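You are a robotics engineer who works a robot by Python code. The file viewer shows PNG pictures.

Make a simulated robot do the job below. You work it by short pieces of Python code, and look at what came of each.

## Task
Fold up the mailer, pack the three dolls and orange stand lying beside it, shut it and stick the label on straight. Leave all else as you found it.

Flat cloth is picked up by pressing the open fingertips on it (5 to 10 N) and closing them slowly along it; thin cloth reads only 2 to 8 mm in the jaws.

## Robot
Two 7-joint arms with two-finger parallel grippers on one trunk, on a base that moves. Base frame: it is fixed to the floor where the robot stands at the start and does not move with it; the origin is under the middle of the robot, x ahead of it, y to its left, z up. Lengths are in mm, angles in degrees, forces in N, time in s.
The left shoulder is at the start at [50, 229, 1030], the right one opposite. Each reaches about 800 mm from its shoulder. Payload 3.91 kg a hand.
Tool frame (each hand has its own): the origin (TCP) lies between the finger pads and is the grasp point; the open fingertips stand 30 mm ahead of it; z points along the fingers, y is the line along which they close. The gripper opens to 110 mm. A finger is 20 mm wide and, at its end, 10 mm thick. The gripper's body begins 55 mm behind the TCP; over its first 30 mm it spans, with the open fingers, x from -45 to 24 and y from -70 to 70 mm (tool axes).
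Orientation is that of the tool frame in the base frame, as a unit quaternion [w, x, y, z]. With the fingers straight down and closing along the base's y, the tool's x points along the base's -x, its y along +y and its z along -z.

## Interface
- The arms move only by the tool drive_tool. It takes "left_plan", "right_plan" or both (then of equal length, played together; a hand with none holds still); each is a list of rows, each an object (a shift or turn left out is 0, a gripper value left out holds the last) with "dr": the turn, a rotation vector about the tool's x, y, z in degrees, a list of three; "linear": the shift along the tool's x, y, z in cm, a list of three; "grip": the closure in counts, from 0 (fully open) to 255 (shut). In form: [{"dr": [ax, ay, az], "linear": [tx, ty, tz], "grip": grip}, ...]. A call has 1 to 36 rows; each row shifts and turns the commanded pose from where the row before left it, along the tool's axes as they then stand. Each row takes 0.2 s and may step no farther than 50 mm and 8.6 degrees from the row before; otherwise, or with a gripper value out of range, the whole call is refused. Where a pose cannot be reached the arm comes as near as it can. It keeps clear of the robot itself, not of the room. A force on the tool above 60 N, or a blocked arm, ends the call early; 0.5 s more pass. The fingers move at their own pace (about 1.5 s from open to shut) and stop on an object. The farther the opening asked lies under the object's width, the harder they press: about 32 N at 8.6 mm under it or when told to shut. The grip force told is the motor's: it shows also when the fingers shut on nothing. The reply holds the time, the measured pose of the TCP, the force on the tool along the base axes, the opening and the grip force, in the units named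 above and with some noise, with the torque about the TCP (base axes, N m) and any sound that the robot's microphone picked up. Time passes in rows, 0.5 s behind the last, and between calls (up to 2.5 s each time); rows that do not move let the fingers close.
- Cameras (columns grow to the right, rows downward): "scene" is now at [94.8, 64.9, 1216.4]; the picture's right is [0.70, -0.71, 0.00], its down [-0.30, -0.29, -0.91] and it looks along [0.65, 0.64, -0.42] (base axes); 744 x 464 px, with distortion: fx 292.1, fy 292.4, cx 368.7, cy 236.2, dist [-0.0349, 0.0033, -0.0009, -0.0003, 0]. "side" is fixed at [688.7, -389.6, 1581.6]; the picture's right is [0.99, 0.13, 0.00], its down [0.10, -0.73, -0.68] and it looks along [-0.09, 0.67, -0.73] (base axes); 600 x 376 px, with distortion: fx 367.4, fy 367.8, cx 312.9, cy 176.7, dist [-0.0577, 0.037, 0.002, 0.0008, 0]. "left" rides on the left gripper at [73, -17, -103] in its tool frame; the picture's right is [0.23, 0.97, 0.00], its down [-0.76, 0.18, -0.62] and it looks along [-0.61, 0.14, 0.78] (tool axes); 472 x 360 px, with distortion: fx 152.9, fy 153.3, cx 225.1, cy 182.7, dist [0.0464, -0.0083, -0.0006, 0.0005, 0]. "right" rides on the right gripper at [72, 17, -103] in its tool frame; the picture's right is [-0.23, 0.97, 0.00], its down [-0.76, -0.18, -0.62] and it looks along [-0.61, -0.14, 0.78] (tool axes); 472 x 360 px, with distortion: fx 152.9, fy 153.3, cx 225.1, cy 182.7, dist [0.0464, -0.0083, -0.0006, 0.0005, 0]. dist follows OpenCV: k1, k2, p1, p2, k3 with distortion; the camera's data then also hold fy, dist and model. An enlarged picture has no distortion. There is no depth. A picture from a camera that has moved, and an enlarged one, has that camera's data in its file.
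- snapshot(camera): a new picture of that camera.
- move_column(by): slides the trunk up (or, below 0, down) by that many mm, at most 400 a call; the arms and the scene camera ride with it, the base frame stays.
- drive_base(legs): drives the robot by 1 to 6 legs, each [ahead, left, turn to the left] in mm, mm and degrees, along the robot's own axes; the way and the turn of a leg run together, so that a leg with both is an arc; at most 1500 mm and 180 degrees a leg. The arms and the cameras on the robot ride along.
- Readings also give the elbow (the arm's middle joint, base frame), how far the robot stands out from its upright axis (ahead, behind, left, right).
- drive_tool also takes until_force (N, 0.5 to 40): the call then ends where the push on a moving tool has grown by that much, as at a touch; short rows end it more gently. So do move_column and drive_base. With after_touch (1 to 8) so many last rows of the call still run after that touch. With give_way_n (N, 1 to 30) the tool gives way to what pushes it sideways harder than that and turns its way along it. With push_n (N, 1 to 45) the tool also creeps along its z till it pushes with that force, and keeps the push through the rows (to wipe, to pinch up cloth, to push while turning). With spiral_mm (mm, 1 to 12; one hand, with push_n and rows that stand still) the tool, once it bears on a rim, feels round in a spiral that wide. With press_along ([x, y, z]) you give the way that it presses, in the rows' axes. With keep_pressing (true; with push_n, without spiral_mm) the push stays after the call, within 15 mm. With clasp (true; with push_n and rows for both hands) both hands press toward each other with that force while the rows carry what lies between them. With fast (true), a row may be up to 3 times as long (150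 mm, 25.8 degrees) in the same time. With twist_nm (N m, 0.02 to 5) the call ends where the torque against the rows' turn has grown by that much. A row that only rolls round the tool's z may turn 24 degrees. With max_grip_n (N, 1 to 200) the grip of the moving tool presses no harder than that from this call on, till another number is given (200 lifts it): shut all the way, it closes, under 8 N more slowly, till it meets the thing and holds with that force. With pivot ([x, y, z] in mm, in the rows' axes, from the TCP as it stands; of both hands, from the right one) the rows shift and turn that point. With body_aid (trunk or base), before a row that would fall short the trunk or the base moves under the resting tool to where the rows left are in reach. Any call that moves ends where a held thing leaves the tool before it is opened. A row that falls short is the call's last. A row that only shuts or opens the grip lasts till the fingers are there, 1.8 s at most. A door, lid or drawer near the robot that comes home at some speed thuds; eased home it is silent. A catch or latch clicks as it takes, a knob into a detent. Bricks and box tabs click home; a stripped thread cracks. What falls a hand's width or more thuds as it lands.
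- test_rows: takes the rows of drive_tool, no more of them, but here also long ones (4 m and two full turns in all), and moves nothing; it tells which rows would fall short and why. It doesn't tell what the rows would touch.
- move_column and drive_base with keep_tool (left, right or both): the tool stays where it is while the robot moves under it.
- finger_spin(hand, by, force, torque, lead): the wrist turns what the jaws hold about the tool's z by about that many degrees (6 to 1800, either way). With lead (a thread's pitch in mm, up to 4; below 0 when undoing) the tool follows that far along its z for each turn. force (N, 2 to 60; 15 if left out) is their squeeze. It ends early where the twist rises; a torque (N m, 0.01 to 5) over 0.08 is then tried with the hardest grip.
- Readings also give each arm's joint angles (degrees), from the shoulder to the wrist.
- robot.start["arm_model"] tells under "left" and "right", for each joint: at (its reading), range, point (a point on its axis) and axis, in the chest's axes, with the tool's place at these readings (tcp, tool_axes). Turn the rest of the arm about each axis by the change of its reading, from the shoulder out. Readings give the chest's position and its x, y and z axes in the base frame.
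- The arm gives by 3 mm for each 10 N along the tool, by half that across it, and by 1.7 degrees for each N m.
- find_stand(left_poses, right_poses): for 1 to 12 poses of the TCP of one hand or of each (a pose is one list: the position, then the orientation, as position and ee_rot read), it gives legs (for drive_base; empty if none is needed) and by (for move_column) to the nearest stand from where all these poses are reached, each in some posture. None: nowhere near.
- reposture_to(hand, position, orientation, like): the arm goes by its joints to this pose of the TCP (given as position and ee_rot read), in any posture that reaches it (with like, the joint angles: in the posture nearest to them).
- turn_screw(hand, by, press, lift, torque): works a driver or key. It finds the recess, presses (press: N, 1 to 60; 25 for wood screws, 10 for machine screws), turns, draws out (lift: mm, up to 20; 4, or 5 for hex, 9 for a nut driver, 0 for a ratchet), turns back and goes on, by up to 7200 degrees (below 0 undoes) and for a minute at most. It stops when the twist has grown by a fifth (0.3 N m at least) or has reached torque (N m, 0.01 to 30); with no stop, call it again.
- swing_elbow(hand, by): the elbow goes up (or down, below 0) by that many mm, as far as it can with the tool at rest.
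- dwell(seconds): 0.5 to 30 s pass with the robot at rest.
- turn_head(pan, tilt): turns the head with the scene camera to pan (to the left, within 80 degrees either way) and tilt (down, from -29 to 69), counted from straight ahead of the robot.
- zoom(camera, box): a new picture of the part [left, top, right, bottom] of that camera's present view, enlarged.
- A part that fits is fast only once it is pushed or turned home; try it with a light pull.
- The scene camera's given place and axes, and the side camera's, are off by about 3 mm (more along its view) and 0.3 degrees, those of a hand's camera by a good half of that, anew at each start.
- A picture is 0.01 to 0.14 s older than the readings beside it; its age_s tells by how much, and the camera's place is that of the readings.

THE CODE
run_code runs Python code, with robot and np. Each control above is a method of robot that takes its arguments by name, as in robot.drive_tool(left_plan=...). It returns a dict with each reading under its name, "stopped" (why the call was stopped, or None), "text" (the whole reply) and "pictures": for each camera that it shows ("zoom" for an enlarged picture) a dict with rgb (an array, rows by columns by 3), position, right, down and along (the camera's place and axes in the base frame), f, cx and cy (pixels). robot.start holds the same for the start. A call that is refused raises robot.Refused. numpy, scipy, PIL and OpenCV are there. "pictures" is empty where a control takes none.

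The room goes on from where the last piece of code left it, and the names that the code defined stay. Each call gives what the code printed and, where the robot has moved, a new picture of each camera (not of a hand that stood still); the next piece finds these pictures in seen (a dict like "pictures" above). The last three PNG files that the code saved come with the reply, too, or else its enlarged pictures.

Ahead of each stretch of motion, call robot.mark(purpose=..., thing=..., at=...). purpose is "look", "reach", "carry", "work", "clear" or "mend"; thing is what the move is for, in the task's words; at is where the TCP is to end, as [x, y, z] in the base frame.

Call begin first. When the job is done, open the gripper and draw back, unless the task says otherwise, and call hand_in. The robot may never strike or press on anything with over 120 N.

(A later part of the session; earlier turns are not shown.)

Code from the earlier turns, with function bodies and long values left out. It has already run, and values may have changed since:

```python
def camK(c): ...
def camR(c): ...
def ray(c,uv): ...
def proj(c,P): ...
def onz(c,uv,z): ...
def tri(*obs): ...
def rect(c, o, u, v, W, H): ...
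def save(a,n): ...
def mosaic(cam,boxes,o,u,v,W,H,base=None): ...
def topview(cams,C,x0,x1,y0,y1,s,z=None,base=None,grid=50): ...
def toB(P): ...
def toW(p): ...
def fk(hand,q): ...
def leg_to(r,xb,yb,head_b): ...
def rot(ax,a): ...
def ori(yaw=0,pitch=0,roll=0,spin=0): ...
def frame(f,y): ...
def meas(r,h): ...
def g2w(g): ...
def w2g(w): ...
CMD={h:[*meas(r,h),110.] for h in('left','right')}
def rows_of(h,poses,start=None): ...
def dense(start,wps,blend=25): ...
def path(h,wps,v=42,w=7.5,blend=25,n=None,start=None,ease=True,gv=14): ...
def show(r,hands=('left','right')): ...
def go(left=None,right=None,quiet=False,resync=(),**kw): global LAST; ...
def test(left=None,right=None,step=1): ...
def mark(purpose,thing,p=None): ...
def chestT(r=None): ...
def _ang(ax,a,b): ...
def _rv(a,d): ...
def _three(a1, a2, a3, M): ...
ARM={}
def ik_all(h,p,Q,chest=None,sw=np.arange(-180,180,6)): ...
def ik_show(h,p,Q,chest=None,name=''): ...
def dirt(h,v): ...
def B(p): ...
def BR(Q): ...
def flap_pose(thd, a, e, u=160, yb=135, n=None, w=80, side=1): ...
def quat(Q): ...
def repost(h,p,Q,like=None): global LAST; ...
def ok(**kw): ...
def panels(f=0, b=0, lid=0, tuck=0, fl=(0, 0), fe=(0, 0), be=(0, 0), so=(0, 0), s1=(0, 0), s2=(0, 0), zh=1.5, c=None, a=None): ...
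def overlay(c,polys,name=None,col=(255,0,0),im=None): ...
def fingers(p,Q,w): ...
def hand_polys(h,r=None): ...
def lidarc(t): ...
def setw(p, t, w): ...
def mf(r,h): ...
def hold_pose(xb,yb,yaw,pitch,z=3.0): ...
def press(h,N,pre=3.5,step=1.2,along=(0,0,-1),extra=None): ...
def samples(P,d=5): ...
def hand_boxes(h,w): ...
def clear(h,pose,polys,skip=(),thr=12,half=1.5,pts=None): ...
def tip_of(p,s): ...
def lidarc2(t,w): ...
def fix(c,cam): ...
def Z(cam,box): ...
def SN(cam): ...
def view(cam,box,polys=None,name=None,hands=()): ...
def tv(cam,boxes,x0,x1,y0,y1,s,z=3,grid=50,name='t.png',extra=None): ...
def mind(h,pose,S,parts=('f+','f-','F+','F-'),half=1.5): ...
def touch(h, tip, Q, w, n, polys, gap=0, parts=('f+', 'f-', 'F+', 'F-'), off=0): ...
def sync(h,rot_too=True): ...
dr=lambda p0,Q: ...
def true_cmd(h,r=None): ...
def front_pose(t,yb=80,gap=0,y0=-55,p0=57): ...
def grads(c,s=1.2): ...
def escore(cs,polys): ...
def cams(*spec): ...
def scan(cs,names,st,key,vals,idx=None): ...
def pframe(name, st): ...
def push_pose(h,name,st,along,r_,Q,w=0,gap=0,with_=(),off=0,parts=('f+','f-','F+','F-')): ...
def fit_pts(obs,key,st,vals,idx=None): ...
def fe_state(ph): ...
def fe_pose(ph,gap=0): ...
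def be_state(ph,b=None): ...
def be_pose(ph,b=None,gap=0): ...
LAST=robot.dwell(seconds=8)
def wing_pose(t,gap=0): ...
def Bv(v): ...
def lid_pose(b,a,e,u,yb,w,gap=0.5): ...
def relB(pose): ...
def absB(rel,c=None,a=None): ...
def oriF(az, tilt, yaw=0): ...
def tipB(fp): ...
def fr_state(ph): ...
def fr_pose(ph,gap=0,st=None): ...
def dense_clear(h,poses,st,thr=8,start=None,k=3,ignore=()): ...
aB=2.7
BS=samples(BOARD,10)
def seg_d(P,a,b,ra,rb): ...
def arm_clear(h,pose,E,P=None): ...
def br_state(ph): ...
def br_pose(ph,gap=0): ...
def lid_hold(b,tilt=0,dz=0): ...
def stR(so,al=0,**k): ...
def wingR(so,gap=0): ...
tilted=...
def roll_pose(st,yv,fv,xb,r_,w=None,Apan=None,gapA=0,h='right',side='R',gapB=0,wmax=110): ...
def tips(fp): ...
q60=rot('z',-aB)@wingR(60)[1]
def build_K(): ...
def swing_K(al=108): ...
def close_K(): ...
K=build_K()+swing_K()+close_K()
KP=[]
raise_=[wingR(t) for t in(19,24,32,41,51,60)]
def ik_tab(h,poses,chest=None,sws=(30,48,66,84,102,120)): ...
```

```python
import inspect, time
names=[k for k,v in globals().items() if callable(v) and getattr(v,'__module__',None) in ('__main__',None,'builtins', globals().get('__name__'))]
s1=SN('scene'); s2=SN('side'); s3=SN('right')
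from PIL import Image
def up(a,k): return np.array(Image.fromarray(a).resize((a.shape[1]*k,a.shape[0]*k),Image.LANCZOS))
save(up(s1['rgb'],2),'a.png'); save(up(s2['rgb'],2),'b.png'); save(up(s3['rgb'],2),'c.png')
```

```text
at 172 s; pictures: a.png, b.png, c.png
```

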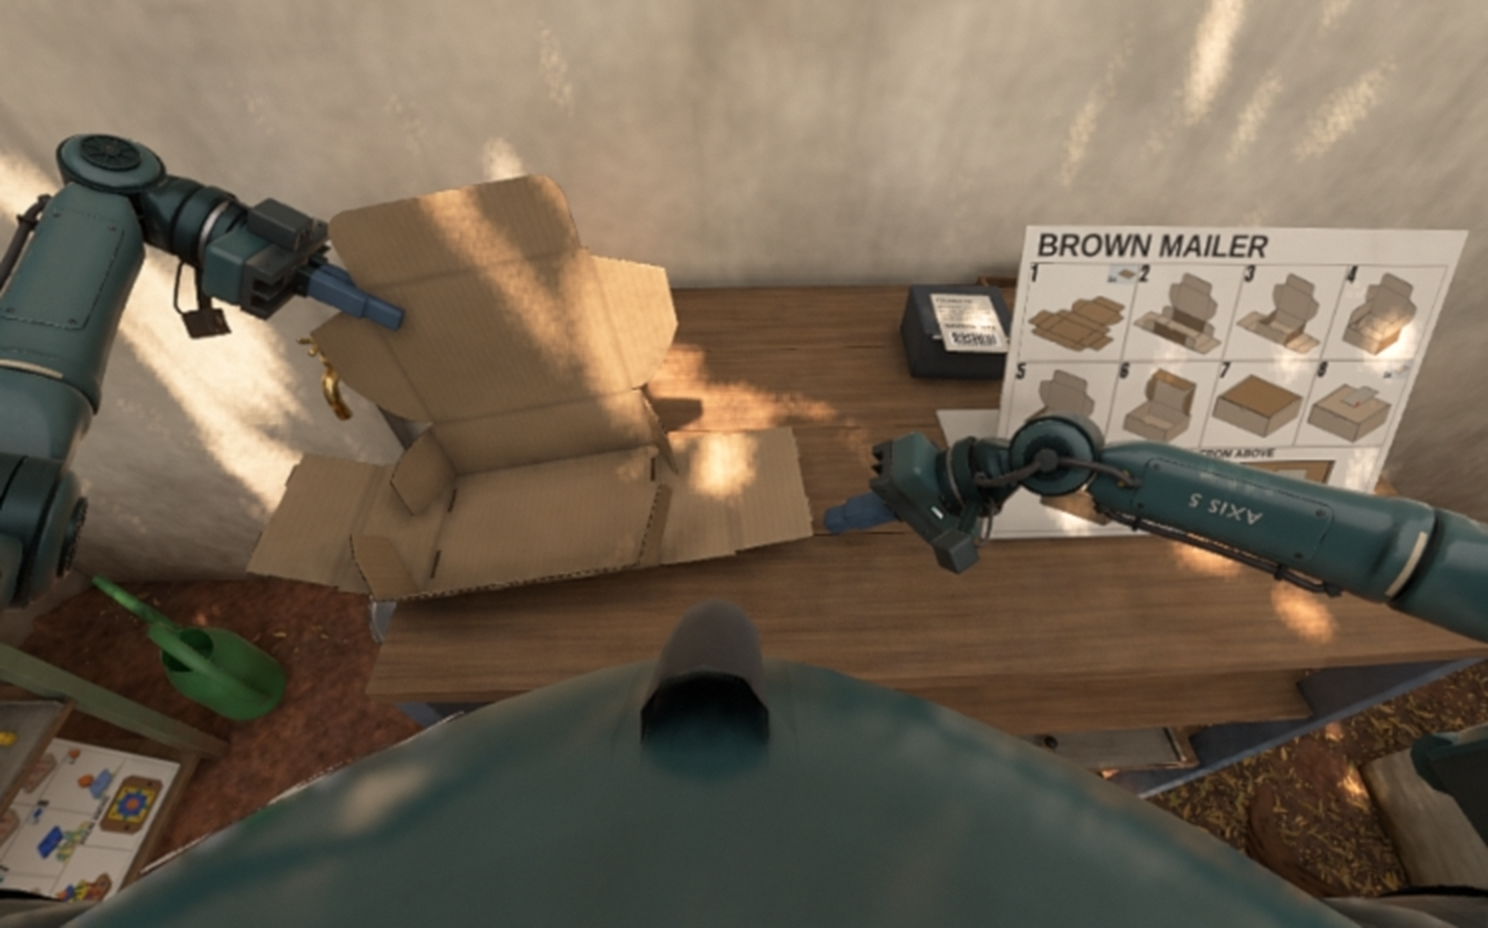

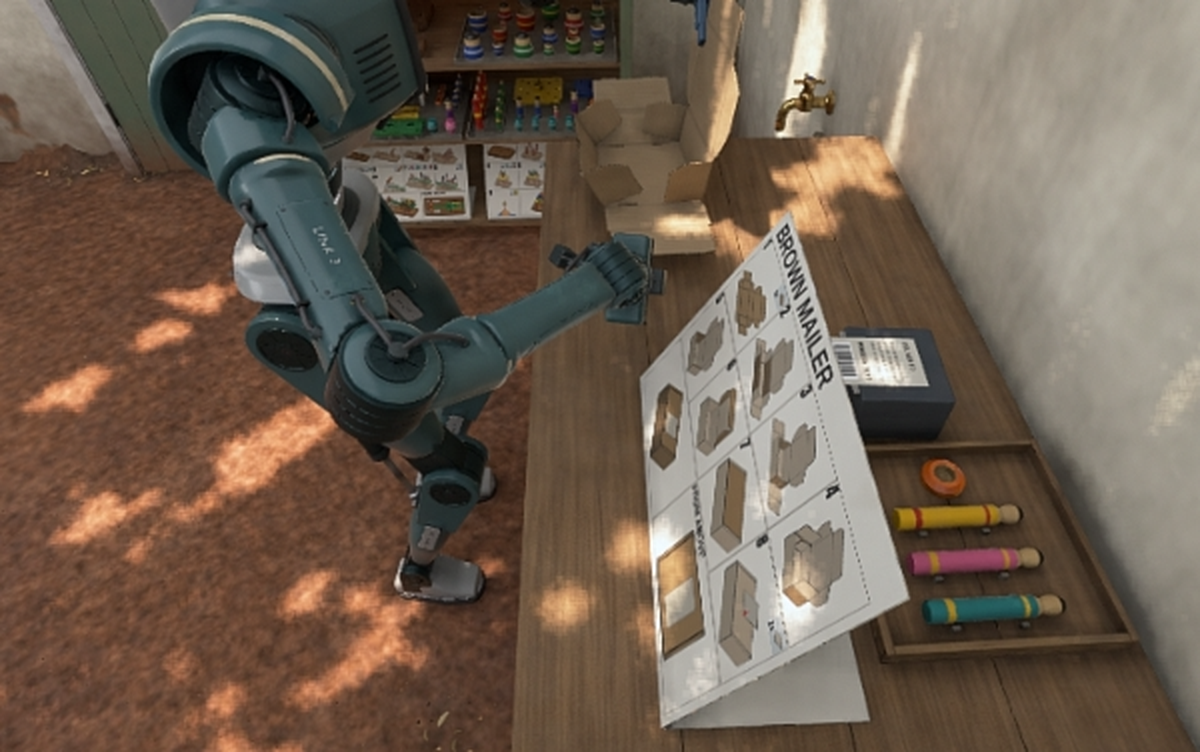

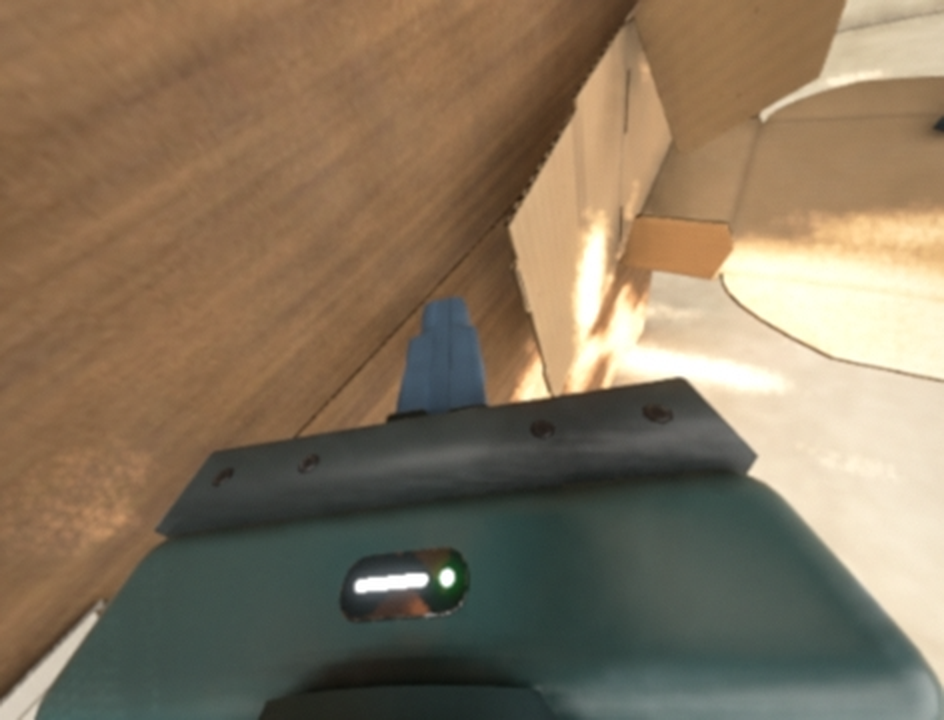

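```python
print(ARM['right']['rg'].round(0).tolist()); print(ARM['left']['rg'].round(0).tolist())
KK=build_K()+swing_K()+close_K()
KP=[roll_pose(k[0],k[1],k[2],k[3],k[4],k[5],k[6]) for k in KK]
raise_=[wingR(t) for t in (19,30,45,60)]
seq=raise_+KP
def flip(p): return (p[0],p[1]@rot('z',180),p[2])
ik_tab('right',seq,sws=(30,54,78,102))
print('flipped')
ik_tab('right',[flip(p) for p in seq],sws=(30,54,78,102))
print(LAST['text'][:1800])
```

```text
--      ; | j6-1:    3, -70, 142;   5, -68, 166;   5, -66,-170;   5, -64,-146;
 6 d=300  | j6+1:       --      ;      --      ;      --      ;      --      ; | j6-1:   -2, -78, 156;      --      ;   7, -76,-159;  11, -72,-136;
 7 d=316  | j6+1:       --      ;      --      ;      --      ;      --      ; | j6-1:  -10, -81, 171;  -2, -84,-167;   5, -83,-145;  12, -80,-123;
 8 d=326  | j6+1:       --      ;      --      ;      --      ;      --      ; | j6-1:  -12, -78, 170;  -5, -81,-167;   2, -81,-146;  10, -79,-124;
 9 d=334  | j6+1:       --      ;      --      ;      --      ;      --      ; | j6-1:  -15, -74, 169;  -8, -79,-168;  -1, -81,-147;   6, -80,-126;
10 d=342  | j6+1:       --      ;      --      ;      --      ;      --      ; | j6-1:  -12, -79, 158;      --      ;   4, -82,-159;  13, -79,-138;
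11 d=357  | j6+1:       --      ;      --      ;      --      ;-156,  78,  29; | j6-1:   -8, -87, 148;   3, -88, 169;  14, -85,-170;  23, -78,-150;
12 d=383  | j6+1:       --      ;-163,  92, -19;-150,  85,   0;-140,  73,  15; | j6-1:    1, -95, 141;  16, -92, 160;      --      ;  39, -73,-164;
13 d=409  | j6+1:       --      ;-148,  92, -24;-134,  80,  -9;-123,  66,   2; | j6-1:   14,-100, 137;  31, -92, 155;  45, -80, 170;      --      ;
14 d=429  | j6+1: -160, 103, -43;-142,  94, -26;-127,  81, -13;-114,  66,  -3; | j6-1:   19,-103, 136;  37, -94, 153;  52, -81, 166;      --      ;
15 d=425  | j6+1: -160, 105, -49;-142,  96, -32;-127,  83, -19;-114,  67, -10; | j6-1:   19,-105, 130;  37, -96, 147;  52, -83, 160;  65, -67, 169;
16 d=417  | j6+1: -154, 102, -67;-137,  91, -51;-124,  77, -39;-112,  60, -29; | j6-1:   25,-102, 112;  42, -91, 128;  55, -77, 140;  67, -60, 150;
17 d=426  | j6+1: -147,  99, -86;-131,  87, -71;-117,  72, -61;-106,  55, -53; | j6-1:   32, -99,  93;  48, -87, 108;  62, -72, 118;  73, -55, 126;
18 d=447  | j6+1: -140,  98,-105;-124,  85, -93;-109,  69, -85; -95,  52, -80; | j6-1:   39, -98,  74;  55, -85,  86;  70, -69,  94;  84, -52,  99;
19 d=473  | j6+1: -135,  98,-121;-117,  85,-111;-101,  69,-105; -84,  53,-104; | j6-1:   44, -98,  58;  62, -85,  68;  78, -69,  74;  95, -53,  75;
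20 d=491  | j6+1: -134,  99,-128;-116,  86,-119; -98,  71,-114; -80,  56,-114; | j6-1:   45, -99,  51;  63, -86,  60;  81, -71,  65;  99, -56,  65;
21 d=498  | j6+1: -137, 100,-128;-117,  88,-119;-100,  73,-114; -81,  58,-113; | j6-1:   42,-100,  51;  62, -88,  60;  79, -73,  65;  98, -58,  66;
22 d=507  | j6+1: -140, 102,-129;-120,  90,-119;-101,  76,-114; -83,  62,-113; | j6-1:   39,-102,  50;  59, -90,  60;  78, -76,  65;  96, -62,  66;
23 d=515  | j6+1: -143, 103,-129;-122,  93,-119;-103,  80,-114; -84,  65,-113; | j6-1:   36,-103,  50;  57, -93,  60;  76, -80,  65;  95, -65,  66;
24 d=522  | j6+1: -146, 105,-130;-124,  95,-120;-105,  83,-114; -85,  69,-112; | j6-1:   33,-105,  49;  55, -95,  59;  74, -83,  65;  94, -69,  67;
25 d=528  | j6+1: -148, 107,-130;-126,  97,-120;-106,  85,-114; -86,  72,-112; | j6-1:   31,-107,  49;  53, -97,  59;  73, -85,  65;  93, -72,  67;
flipped
 0 d=405  | j6+1: -117,  76,  39;-106,  58,  47; -94,  39,  51; -78,  20,  49; | j6-1:   62, -76,-140;  73, -58,-132;  85, -39,-128; 101, -20,-130;
 1 d=385  | j6+1: -120,  75,  50;-110,  57,  59;-101,  38,  67; -92,  19,  71; | j6-1:   59, -75,-129;  69, -57,-120;  78, -38,-112;  87, -19,-108;
 2 d=361  | j6+1: -125,  74,  66;-117,  57,  78;-113,  38,  90;-115,  19, 107; | j6-1:   54, -74,-113;  62, -57,-101;  66, -38, -89;  64, -19, -72;
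 3 d=343  | j6+1: -132,  74,  82;-126,  58,  97;-125,  41, 113;-134,  24, 138; | j6-1:   47, -74, -97;  53, -58, -82;  54, -41, -66;  45, -24, -41;
 4 d=305  | j6+1: -158,  59, 119;-162,  52, 144;      --      ;      --      ; | j6-1:   21, -59, -60;  17, -52, -35;   9, -46,  -7;  -1, -45,  22;
 5 d=295  | j6+1:       --      ;      --      ;      --      ;      --      ; | j6-1:    3, -70, -37;   5, -68, -13;   5, -66,   9;   5, -64,  33;
 6 d=300  | j6+1:       --      ;      --      ;      --      ;      --      ; | j6-1:   -2, -78, -23;   2, -78,  -1;   7, -76,  20;  11, -72,  43;
 7 d=316  | j6+1:       --      ;      --      ;      --      ;      --      ; | j6-1:  -10, -81,  -8;  -2, -84,  12;   5, -83,  34;  13, -80,  56;
 8 d=326  | j6+1:       --      ;      --      ;      --      ;      --      ; | j6-1:  -12, -78,  -9;  -5, -81,  12;   2, -81,  33;  10, -79,  55;
 9 d=334  | j6+1:       --      ;      --      ;      --      ;      --      ; | j6-1:  -15, -74, -10;  -8, -79,  11;  -1, -81,  32;   6, -80,  53;
10 d=342  | j6+1:       --      ;      --      ;      --      ;      --      ; | j6-1:  -12, -79, -21;  -4, -82,   0;   4, -82,  20;  13, -79,  41;
11 d=357  | j6+1:       --      ;      --      ;      --      ;-156,  78,-150; | j6-1:   -8, -87, -31;   3, -88, -10;  14, -85,   9;  23, -78,  29;
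12 d=383  | j6+1:       --      ;-163,  92, 160;      --      ;-140,  73,-164; | j6-1:    1, -95, -38;  16, -92, -19;  29, -85,   0;  39, -73,  15;
13 d=409  | j6+1:       --      ;-148,  92, 155;-134,  80, 170;      --      ; | j6-1:   14,-100, -42;  31, -92, -24;  45, -80,  -9;  56, -66,   2;
14 d=429  | j6+1: -160, 103, 136;-142,  94, 153;-127,  81, 166;      --      ; | j6-1:   19,-103, -43;  37, -94, -26;  52, -81, -13;  65, -66,  -3;
15 d=426  | j6+1: -160, 105, 130;-142,  96, 147;-127,  83, 160;-114,  67, 169; | j6-1:   19,-105, -49;  37, -96, -32;  52, -83, -19;  65, -67, -10;
16 d=418  | j6+1: -154, 102, 112;-137,  91, 128;-124,  77, 140;-112,  60, 150; | j6-1:   25,-102, -67;  42, -91, -51;  55, -77, -39;  67, -60, -29;
17 d=426  | j6+1: -147,  99,  93;-131,  87, 108;-117,  72, 118;-106,  55, 126; | j6-1:   32, -99, -86;  48, -87, -71;  62, -72, -61;  73, -55, -53;
18 d=448  | j6+1: -140,  98,  74;-124,  85,  86;-109,  69,  94; -95,  52,  99; | j6-1:   39, -98,-105;  55, -85, -93;  70, -69, -85;  84, -52, -80;
19 d=473  | j6+1: -135,  98,  58;-117,  85,  68;-101,  69,  74; -84,  53,  75; | j6-1:   44, -98,-121;  62, -85,-111;  78, -69,-105;  95, -53,-104;
20 d=491  | j6+1: -134,  99,  51;-116,  86,  60; -98,  71,  65; -80,  56,  65; | j6-1:   45, -99,-128;  63, -86,-119;  81, -71,-114;  99, -56,-114;
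21 d=498  | j6+1: -137, 100,  51;-117,  88,  60;-100,  73,  65; -81,  58,  66; | j6-1:   42,-100,-128;  62, -88,-119;  79, -73,-114;  98, -58,-113;
22 d=507  | j6+1: -140, 102,  50;-120,  90,  60;-101,  76,  65; -83,  62,  66; | j6-1:   39,-102,-129;  59, -90,-119;  78, -76,-114;  96, -62,-113;
23 d=515  | j6+1: -143, 103,  50;-122,  93,  60;-103,  80,  65; -84,  65,  66; | j6-1:   36,-103,-129;  57, -93,-119;  76, -80,-114;  95, -65,-113;
24 d=522  | j6+1: -146, 105,  49;-124,  95,  59;-105,  83,  65; -85,  69,  67; | j6-1:   33,-105,-130;  55, -95,-120;  74, -83,-114;  94, -69,-112;
25 d=528  | j6+1: -148, 107,  49;-126,  97,  59;-106,  85,  65; -86,  72,  67; | j6-1:   31,-107,-130;  53, -97,-120;  73, -85,-114;  93, -72,-112;
time_s: 171.7
left_position: [660.6, 822.6, 1069.0]
left_ee_rot: [0.321, 0.525, 0.708, -0.347]
left_force: [0.8, -0.7, 0.5]
left_mean force: [-0.23, -0.37, -0.46]
left_ft_torque: [0.05, 0.06, 0.02]
left_gripper_width: 2.2
left_grasp_force: 31.7
left_joint angles: [61.2, 39.4, -26.0, 47.5, 101.2, -107.8, -74.9]
left_elbow: [366.2, 873.2, 1120.6]
right_position: [606.8, 364.0, 907.6]
right_ee_rot: [0.033, 0.019, 0.917, 0.398]
right_force: [0.4, 1.0, 0.1]
right_mean force: [0.13, -0.19, -0.16]
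right_ft_torque: [0.0, -0.02, -0.01]
right_gripper_width: 0.0
right_grasp_force: 24.5
right_joint angles: [52.9, 54.9, -78.3, 106.0, -86.0, 37.0, -135.0]
right_elbow: [433.5, -16.6, 1108.7]
left joints allow a turn about the tool's z of: [90.0, -250.0]
right joints allow a turn about the tool's z of: [310.0, -30.0]
trunk travel left (down, up): [-442.0, 61.0]
robot x, y, heading: [156.2, 419.9, 8.3]
stands out: [618.0, 295.0, 536.0, 538.0]
chest position: [158.7, 418.6, 1221.7]
chest axes: [[0.9895, 0.1449, 0.0], [-0.1449, 0.9895, 0.0], [0.0, 0.0, 1.0]]
head pan, tilt: [-0.1, 49.9]
stops so far: 1
at 172 s; pictures: none, as the robot has not moved
```

```python
def swing_K(al=108):
    out=[]
    for psi,w,pt in((-68,84,0),(-52,94,2),(-36,94,6),(-20,86,12),(-6,74,16)):
        Q=rot('y',-pt)@ori(yaw=psi,roll=20); out.append((stR(90,al,f=86,b=86),Q[:,1],Q[:,2],np.interp(psi,[-68,0],[-20,-8]),44,w,None))
    return out
def close_K():
    out=[]
    for al,rho in((108,19),(122,16),(136,12),(150,8),(162,4),(171,1)):
        Q=rot('y',-16)@ori(roll=rho); out.append((stR(90,al,f=88,b=88),Q[:,1],Q[:,2],np.interp(al,[108,171],[-6,4]),44,None,['soR']))
    return out
KK=build_K()+swing_K()+close_K()
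KP=[flip(roll_pose(*k)) for k in KK]
BSs={'board':BS}
for t in (19,30,45,60):
    p=flip(wingR(t)); print('w',t,tips(p),clear('right',p,panels(**stR(t)),thr=15,pts=BSs))
for i,(k,p) in enumerate(zip(KK,KP)):
    st=dict(k[0]); st['b']=81
    print(i,round(p[2]),tips(p),clear('right',p,panels(**st),thr=12,pts=BSs))
pre=flip(tuple(CMD['right'])); print('pre',clear('right',pre,tilted(panels(**stR(0)),8),thr=30,pts=BSs))
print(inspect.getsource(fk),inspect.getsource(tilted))
```

```text
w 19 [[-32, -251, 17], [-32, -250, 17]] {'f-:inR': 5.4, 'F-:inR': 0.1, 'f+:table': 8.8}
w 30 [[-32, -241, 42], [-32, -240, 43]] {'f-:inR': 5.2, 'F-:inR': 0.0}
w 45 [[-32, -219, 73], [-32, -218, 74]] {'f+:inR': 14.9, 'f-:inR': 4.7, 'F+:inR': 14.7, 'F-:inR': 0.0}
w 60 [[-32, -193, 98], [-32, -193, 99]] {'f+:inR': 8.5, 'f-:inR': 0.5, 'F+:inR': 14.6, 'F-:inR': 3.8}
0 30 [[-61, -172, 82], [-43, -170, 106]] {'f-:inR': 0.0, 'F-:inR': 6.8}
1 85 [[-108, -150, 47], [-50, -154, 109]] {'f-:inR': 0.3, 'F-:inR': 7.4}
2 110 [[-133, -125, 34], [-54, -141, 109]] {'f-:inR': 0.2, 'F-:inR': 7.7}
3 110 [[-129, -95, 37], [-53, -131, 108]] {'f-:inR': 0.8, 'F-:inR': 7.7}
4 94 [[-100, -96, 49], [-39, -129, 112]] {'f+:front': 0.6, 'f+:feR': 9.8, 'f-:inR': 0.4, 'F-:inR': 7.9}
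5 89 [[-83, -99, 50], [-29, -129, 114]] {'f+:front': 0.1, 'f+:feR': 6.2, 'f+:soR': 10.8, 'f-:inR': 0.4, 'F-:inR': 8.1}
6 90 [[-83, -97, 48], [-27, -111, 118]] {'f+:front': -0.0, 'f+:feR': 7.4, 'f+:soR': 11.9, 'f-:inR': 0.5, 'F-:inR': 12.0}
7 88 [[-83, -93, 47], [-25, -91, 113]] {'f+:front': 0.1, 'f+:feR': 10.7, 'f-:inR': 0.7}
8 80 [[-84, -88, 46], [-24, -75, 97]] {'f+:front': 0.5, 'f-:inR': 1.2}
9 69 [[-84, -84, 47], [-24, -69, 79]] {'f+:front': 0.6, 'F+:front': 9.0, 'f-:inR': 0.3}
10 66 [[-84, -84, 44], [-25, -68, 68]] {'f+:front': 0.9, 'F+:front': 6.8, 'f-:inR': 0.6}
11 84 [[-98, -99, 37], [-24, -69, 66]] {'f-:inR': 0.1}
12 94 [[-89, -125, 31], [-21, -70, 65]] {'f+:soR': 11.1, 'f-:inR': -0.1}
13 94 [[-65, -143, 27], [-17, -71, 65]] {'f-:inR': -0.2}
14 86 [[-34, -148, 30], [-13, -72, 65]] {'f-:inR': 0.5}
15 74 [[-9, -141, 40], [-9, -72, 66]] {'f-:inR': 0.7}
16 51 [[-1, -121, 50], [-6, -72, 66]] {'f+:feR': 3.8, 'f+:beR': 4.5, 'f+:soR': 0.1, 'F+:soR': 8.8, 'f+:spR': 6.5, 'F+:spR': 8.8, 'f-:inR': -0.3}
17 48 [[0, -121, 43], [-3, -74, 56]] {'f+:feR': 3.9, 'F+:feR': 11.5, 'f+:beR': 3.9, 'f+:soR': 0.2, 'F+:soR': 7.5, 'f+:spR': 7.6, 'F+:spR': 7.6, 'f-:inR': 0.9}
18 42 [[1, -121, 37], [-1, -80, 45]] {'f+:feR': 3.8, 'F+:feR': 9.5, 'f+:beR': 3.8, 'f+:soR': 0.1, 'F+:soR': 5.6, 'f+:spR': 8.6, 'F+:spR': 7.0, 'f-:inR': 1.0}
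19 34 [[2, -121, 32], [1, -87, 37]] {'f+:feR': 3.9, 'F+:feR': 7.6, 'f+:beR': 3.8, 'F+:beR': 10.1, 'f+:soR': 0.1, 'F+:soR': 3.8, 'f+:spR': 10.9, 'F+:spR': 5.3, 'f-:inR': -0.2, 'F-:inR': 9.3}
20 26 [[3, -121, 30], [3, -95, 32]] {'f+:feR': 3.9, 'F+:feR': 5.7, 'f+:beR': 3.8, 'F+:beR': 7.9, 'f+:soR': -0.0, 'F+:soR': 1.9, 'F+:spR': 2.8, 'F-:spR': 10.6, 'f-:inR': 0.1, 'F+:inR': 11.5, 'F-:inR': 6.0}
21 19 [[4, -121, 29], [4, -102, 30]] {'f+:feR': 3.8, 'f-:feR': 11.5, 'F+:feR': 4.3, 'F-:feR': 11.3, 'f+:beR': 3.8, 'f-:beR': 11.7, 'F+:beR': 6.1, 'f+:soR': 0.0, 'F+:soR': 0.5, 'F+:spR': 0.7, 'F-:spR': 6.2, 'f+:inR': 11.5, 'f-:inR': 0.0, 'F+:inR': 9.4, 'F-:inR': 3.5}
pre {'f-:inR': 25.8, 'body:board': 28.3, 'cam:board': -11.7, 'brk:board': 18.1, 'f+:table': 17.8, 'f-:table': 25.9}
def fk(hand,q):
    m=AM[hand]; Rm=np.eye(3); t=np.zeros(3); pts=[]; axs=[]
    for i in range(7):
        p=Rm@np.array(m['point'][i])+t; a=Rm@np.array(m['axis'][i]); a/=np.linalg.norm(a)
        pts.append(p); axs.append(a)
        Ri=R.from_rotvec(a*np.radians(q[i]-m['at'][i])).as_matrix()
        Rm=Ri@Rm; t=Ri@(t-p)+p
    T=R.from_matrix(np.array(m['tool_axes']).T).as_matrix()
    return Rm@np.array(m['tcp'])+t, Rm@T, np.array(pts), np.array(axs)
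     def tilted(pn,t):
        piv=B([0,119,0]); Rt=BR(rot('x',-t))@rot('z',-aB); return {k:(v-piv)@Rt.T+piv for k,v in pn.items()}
at 172 s; pictures: none, as the robot has not moved
```

```python
pnT=tilted(panels(**dict(stR(0),f=55)),8)
def tipPose(tipb,Q,w=1): return (B(tipb)-30*Q[:,2],Q,w)
W0=flip(wingR(19)); Q0=W0[1]
for tb in([-40,-255,16],[-70,-255,16],[-110,-255,18],[-135,-245,60],[-140,-235,110]):
    p=tipPose(tb,Q0); print(tb,p[0].round(),clear('right',p,pnT,thr=30,pts=BSs))
tgt=tipPose([-140,-235,110],Q0)
o,d=ik_all('right',tgt[0],tgt[1]); 
for x in o:
    if x['q'][5]<0 and x['s']%18==0 and 20<x['s']<110: print(x['s'],x['q'].round(),x['E'].round(),round(x['m']))
lift=(np.array([-160,-225,140.]),CMD['right'][1],1)
o2,d=ik_all('right',lift[0],lift[1]); q_now=np.array(LAST['right_joint angles'])
x0=min(o2,key=lambda x:np.abs(x['q']-q_now).sum()); print('lift',x0['s'],x0['q'].round(),x0['E'].round())
x1=min([x for x in o if x['q'][5]<0],key=lambda x:np.abs(x['q'][:4]-x0['q'][:4]).sum()); print('tgt',x1['s'],x1['q'].round())
cp,cR=chestT()
for s in np.linspace(0,1,9):
    p,Q,_,_=fk('right',x0['q']+(x1['q']-x0['q'])*s); p=cp+cR@p; Q=cR@Q
    print(round(s,2),p.round(),(p+Q@[72,17,-103]).round(),clear('right',(p,Q,1),pnT,thr=60,pts=BSs))
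```

```text
[-40, -255, 16] [ -86. -189.   36.] {'f+:inR': 22.3, 'f-:inR': 12.2, 'F+:inR': 21.1, 'F-:inR': 5.3, 'cam:board': 15.7, 'f+:table': 7.9, 'f-:table': 15.9, 'F+:table': 22.5, 'body:table': 21.5}
[-70, -255, 16] [-116. -190.   36.] {'f+:inR': 23.8, 'f-:inR': 13.0, 'F+:inR': 23.5, 'F-:inR': 7.5, 'cam:board': 17.6, 'f+:table': 7.9, 'f-:table': 15.9, 'F+:table': 22.5, 'body:table': 21.5}
[-110, -255, 18] [-156. -192.   38.] {'f+:table': 9.9, 'f-:table': 17.9, 'F+:table': 24.5, 'body:table': 23.5}
[-135, -245, 60] [-182. -183.   80.] {}
[-140, -235, 110] [-187. -173.  130.] {}
36 [  10.   32.  -22.  136.   63.  -82. -117.] [-415. -477.  100.] 8
54 [  20.   46.  -36.  136.   67.  -67. -110.] [-389. -537.  156.] 8
72 [  39.   58.  -58.  136.   69.  -51. -103.] [-359. -575.  227.] 8
90 [ 71.  62. -94. 136.  69. -35. -94.] [-326. -587.  306.] 8
108 [ 101.   56. -127.  136.   62.  -20.  -79.] [-295. -572.  384.] 8
lift 84 [  52.   68.  -68.  131.  -92.   44. -117.] [-373. -603.  285.]
tgt 78 [  49.   60.  -69.  136.   70.  -46. -100.]
0.0 [-160. -225.  140.] [-249. -269.  219.] {}
0.12 [-175. -183.  184.] [-249. -248.  264.] {}
0.25 [-170. -162.  228.] [-232. -241.  306.] {}
0.38 [-150. -158.  258.] [-201. -247.  332.] {}
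0.5 [-124. -163.  264.] [-164. -258.  337.] {}
0.62 [-105. -171.  244.] [-132. -270.  318.] {}
0.75 [-106. -176.  205.] [-113. -278.  281.] {}
0.88 [-134. -176.  162.] [-116. -279.  235.] {}
1.0 [-187. -173.  130.] [-140. -274.  191.] {}
at 172 s; pictures: none, as the robot has not moved
```

```python
lift=(np.array([-150,-222,115.]),CMD['right'][1],1)
tgt=tipPose([-135,-243,85],Q0)
pl=path('right',[lift])
print(dense_clear('right',pl,stR(0),thr=15))
o,d=ik_all('right',tgt[0],tgt[1]); x1=min([x for x in o if x['q'][5]<0],key=lambda x:abs(x['s']-72)); print(x1['q'].round(),x1['m'])
if ok(right=pl):
    mark('reach','mailer: right side wall',W0[0])
    r=go(right=pl); print('stopped',r['stopped'])
    if not r['stopped']:
        r=repost('right',tgt[0],tgt[1],like=x1['q']); print('stopped',r['stopped']); print(r['right_joint angles'])
```

```text
{}
[  34.   58.  -57.  133.   69.  -49. -108.] 11.413618747788007
test 4 rows, step 1 : every row is in reach
t 172.9 stopped: None
 left: p [ 50.5 221.2 207.8] -cmd [-0.6 -2.4 -0. ] rot err [-0.5  0.  -0. ] F [-0.2 -0.4 -0.3] T [0.07 0.03 0.03] w 2.2 gf 32.0 q [61, 39, -26, 48, 101, -108, -75] elb [-230.  323.  259.]
 right: p [-151.6 -223.1  114.7] -cmd [-1.6 -1.1 -0.3] rot err [-0.  -0.3 -0.2] F [-0.   0.4 -0.1] T [-0.03  0.02  0.03] w 0.0 gf 24.5 q [56, 67, -76, 127, -93, 39, -119] elb [-363. -599.  282.]
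  | right joints allow a turn about the tool's z of: [290.0, -50.0]
  | stops so far: 1
stopped None
t 177.1 stopped: None
 left: p [ 49.5 221.6 207.4] -cmd [-1.5 -2.  -0.4] rot err [-0.2 -0.3  0. ] F [ 0.1  0.3 -0.3] T [ 0.1   0.06 -0.02] w 2.2 gf 32.2 q [61, 39, -26, 48, 102, -108, -75] elb [-227.  322.  258.]
 right: p [-182.2 -180.6  105. ] -cmd [-0.4  0.4 -0.4] rot err [-0.   0.2 -0.4] F [-0.8 -0.5 -0.6] T [-0.   -0.01 -0.01] w 0.0 gf 24.3 q [34, 58, -58, 133, 69, -49, -108] elb [-374. -573.  220.]
  | stops so far: 1
stopped None
[34.5, 57.9, -57.5, 132.7, 69.2, -48.9, -107.9]
at 177 s; pictures: scene, right, side
```

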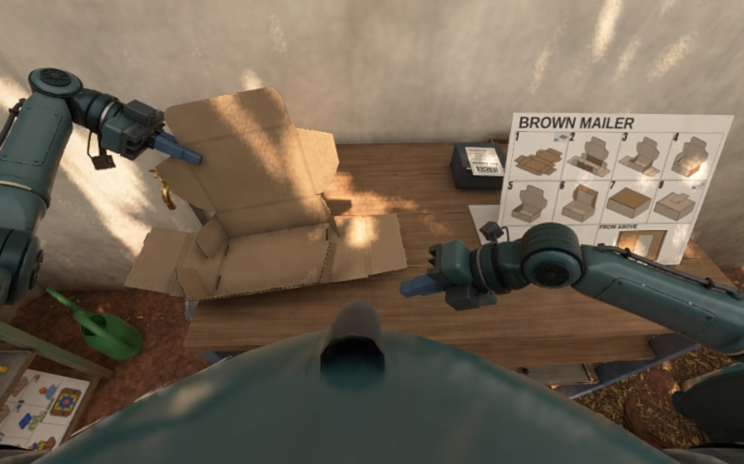

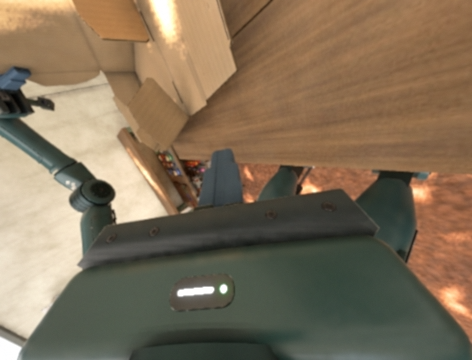

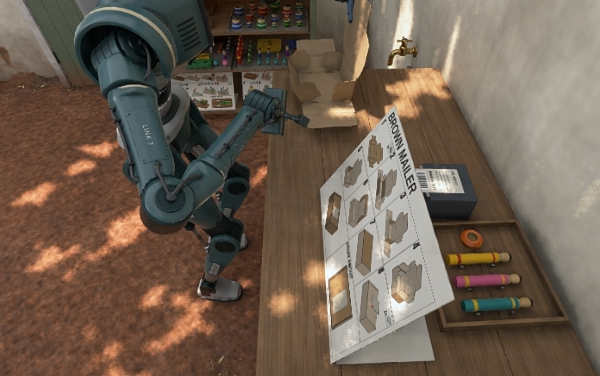

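```python
sync('right'); CMD['right'][2]=1
app=[tipPose([-112,-255,20],Q0),tipPose([-40,-255,16],Q0)]
raise_=[flip(wingR(t)) for t in (19,30,45,60)]
t=test(right=app+raise_+KP); print(t['text'][:1500])
pn=tilted(panels(**dict(stR(0),f=57)),8)
view('scene',[110,70,430,320],pn,'a.png'); view('side',[260,0,400,140],pn,'b.png'); view('right',[60,0,300,200],pn,'c.png')
```

```text
test 28 rows, step 1 : every row is in reach
every row is in reach
at 177 s; pictures: scene, side, a.png, b.png, c.png
```

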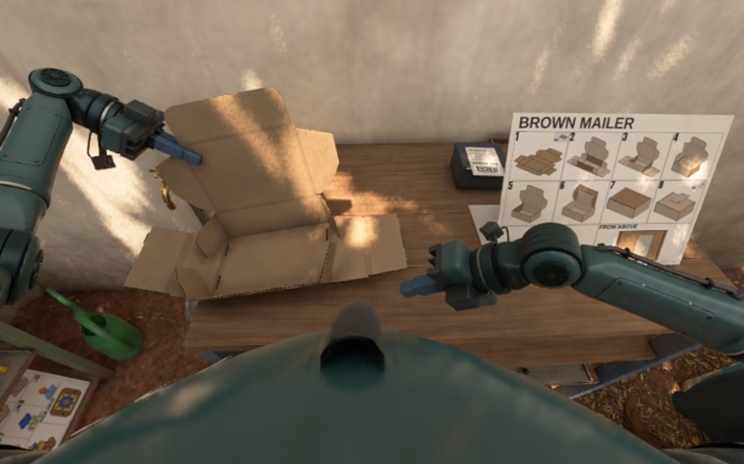

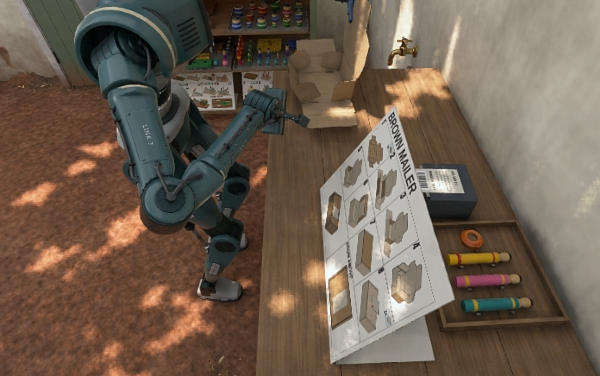

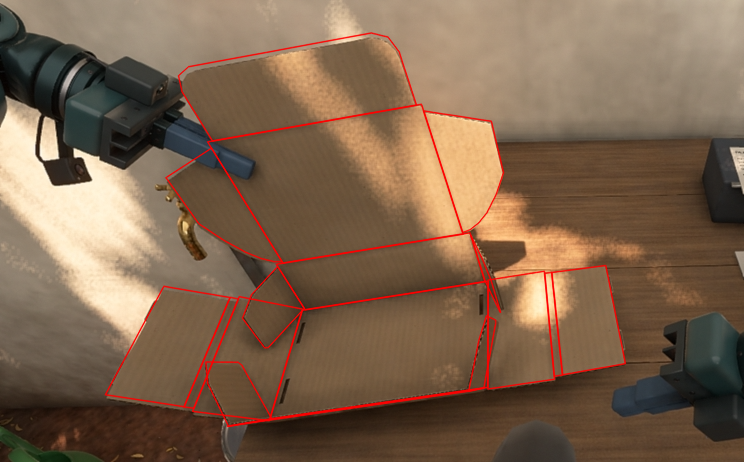

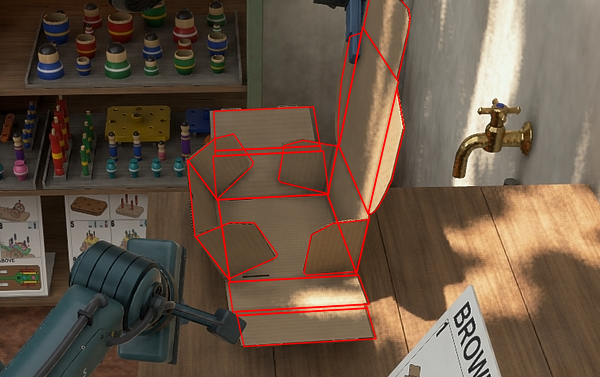

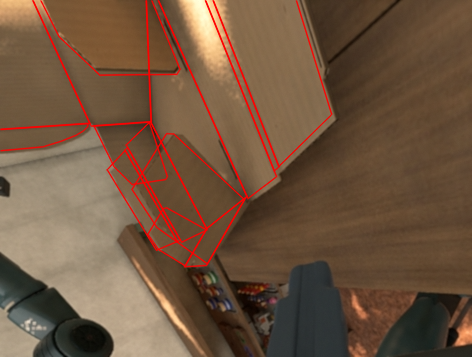

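```python
app=[tipPose([-118,-259,20],Q0),tipPose([-95,-259,15.5],Q0),tipPose([-45,-259,15.5],Q0)]
for p in app: print(clear('right',p,pn,thr=15,pts=BSs))
pa=path('right',app,v=30,blend=12)
print(len(pa),[ (relB((p[0]+30*p[1][:,2],p[1],0))[0]).round().tolist() for p in pa])
if ok(right=pa):
    mark('reach','mailer: right side wall',pa[-1][0])
    r=go(right=pa); print('stopped',r['stopped'])
view('right',[100,0,340,200],pn,'c.png'); view('scene',[110,70,430,320],pn,'a.png')
```

```text
{'f+:table': 11.9}
{'f+:table': 7.4}
{'f-:inR': 14.1, 'F-:inR': 8.4, 'cam:board': 10.5, 'f+:table': 7.4}
6 [[-132.0, -246.0, 71.0], [-125.0, -253.0, 45.0], [-114.0, -259.0, 21.0], [-87.0, -259.0, 16.0], [-59.0, -259.0, 15.0], [-45.0, -259.0, 15.0]]
test 6 rows, step 1 : every row is in reach
t 178.6 stopped: None
 left: p [ 49.5 221.6 207.4] -cmd [-1.5 -2.  -0.4] rot err [-0.2 -0.3  0. ] F [-0.   0.5 -0.5] T [ 0.1   0.01 -0.03] w 2.2 gf 32.2 q [61, 39, -26, 48, 102, -108, -75] elb [-227.  322.  258.]
 right: p [ -92.2 -193.2   35.5] -cmd [-1.1 -0.5 -0.4] rot err [ 0.  -0.2  0.4] F [ 0.6  0.5 -0.3] T [-0.01  0.01  0.  ] w 0.0 gf 24.9 q [37, 48, -60, 107, 81, -46, -129] elb [-340. -539.  193.]
  | right joints allow a turn about the tool's z of: [320.0, -40.0]
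  | stops so far: 1
stopped None
at 179 s; pictures: scene, right, side, c.png, a.png
```

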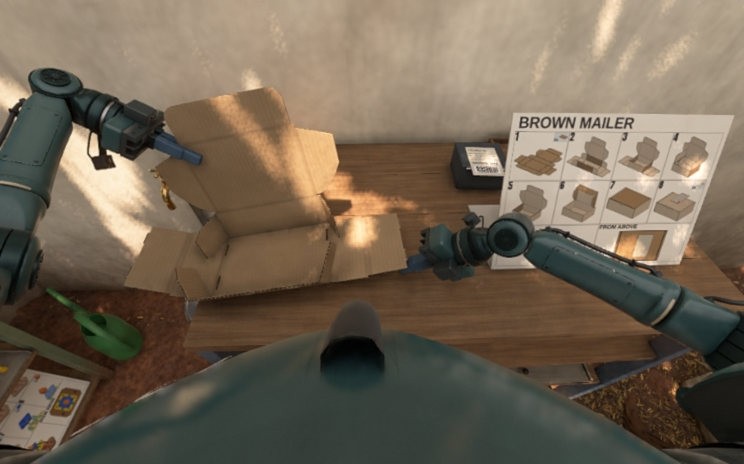

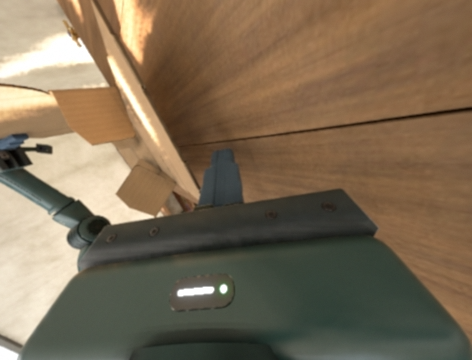

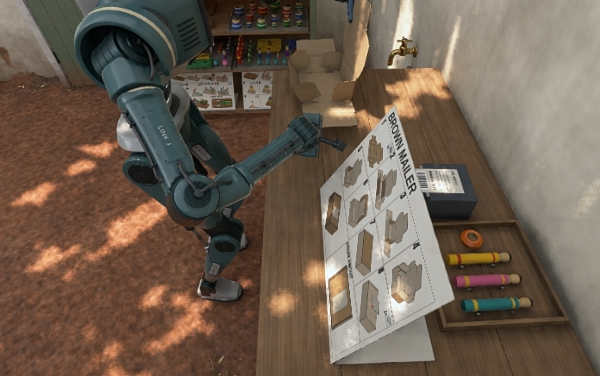

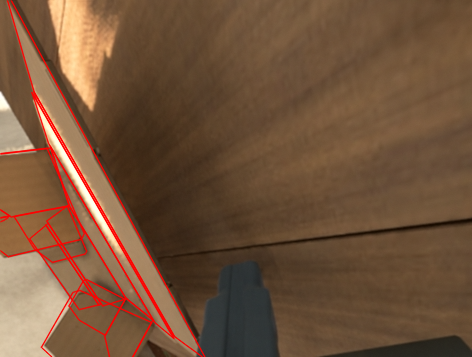

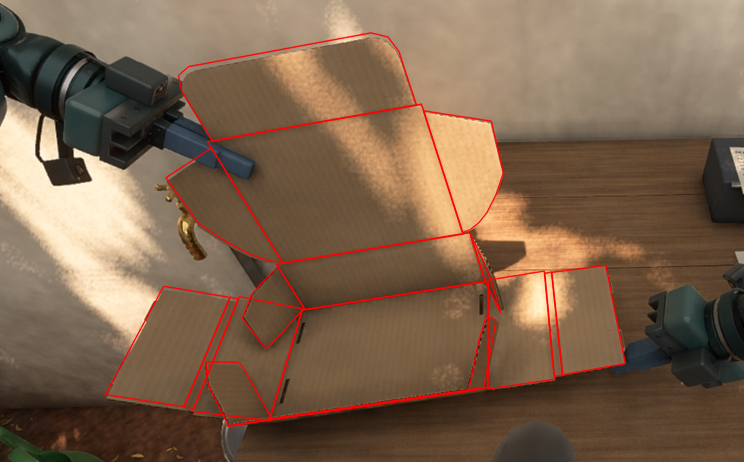

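```python
wps=[flip(wingR(t)) for t in (19,25,31,38,45,52,60)]+KP[:4]
pr=path('right',wps,v=16,w=5,blend=4,gv=14)
print(len(pr))
for k,p in zip(KK[:4],KP[:4]):
    for f in(48,60):
        st=dict(k[0]); so=st['so'][1]-8; st.update(f=f,so=(33,so),s1=(0,12),s2=(0,10),fe=(65,max(72,so)),be=(70,max(72,so)))
        print(so,f,clear('right',p,panels(**st),thr=14))
pL=[lid_hold(81,t) for t in (7.5,6.2,4.7,3.2,1.7,0.5,0)]
print(np.round(lid_hold(81,8)[0]-CMD['left'][0],1))
print(dense_clear('right',pr[-9:],dict(stR(84),f=52),thr=10,start=pr[-10],ignore=('inR','spR')))
print(ok(left=pL+[pL[-1]]*(len(pr)-len(pL)),right=pr))
```

```text
22
62 48 {'f+:spR': 9.5, 'f+:inR': 6.8, 'f-:inR': 1.5, 'F-:inR': 13.8}
62 60 {'f+:spR': 9.5, 'f+:inR': 6.8, 'f-:inR': 1.5, 'F-:inR': 13.8}
70 48 {'f-:inR': 0.9, 'F-:inR': 12.5}
70 60 {'f-:inR': 0.9, 'F-:inR': 12.5}
76 48 {'f-:inR': -0.6, 'F-:inR': 10.9}
76 60 {'f-:inR': -0.6, 'F-:inR': 10.9}
81 48 {'f+:front': 11.4, 'f-:inR': -0.6, 'F-:inR': 10.4}
81 60 {'f-:inR': -0.6, 'F-:inR': 10.4}
[0. 0. 0.]
{}
test 22 rows, step 1 : every row is in reach
True
at 179 s; pictures: scene, side
```

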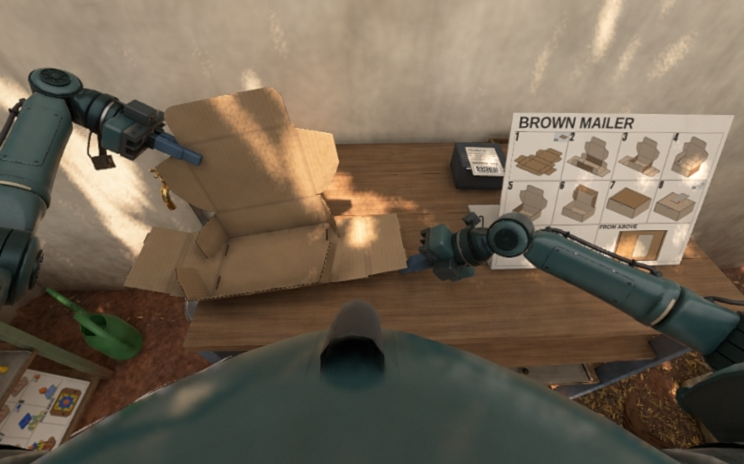

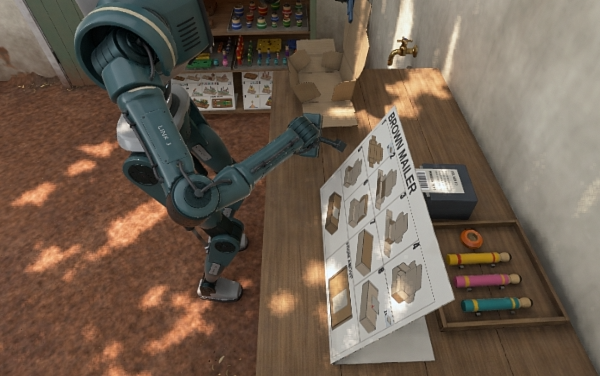

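```python
wps=[flip(wingR(t)) for t in (19,25,31,38,45,52,60)]+KP[:3]
pr=path('right',wps,v=16,w=5,blend=4,gv=10)
pLL=pL+[pL[-1]]*(len(pr)-len(pL))
if ok(left=pLL,right=pr):
    mark('work','mailer: right side wall',pr[-1][0])
    r=go(left=pLL,right=pr); print('stopped',r['stopped'])
st=dict(stR(76),f=57,s1=(0,12),s2=(0,10))
pn=panels(**st)
view('scene',[150,110,430,330],pn,'a.png',hands=('right',)); view('side',[260,0,400,140],pn,'b.png'); view('right',[60,0,400,260],pn,'c.png')
```

```text
test 22 rows, step 1 : every row is in reach
t 183.5 stopped: None
 left: p [ 51.  193.4 206.6] -cmd [-1.4 -1.2 -0.6] rot err [-0.2 -0.1 -0.1] F [ 0.1  1.5 -0.1] T [ 0.04  0.03 -0.23] w 2.2 gf 32.1 q [61, 39, -29, 56, 97, -106, -68] elb [-225.  317.  257.]
 right: p [-157.5  -61.3   89.6] -cmd [ 1.2 -0.7 -0.4] rot err [-0.1 -0.2  0.5] F [-0.3 -1.6  0.5] T [ 0.05 -0.01 -0.08] w 109.9 gf 0.1 q [13, 14, -56, 129, -4, -78, -32] elb [-399. -379.   66.]
  | left joints allow a turn about the tool's z of: [100.0, -240.0]
  | right joints allow a turn about the tool's z of: [20.0, -270.0]
  | stops so far: 1
stopped None
at 183 s; pictures: scene, right, left, side, a.png, b.png, c.png
```

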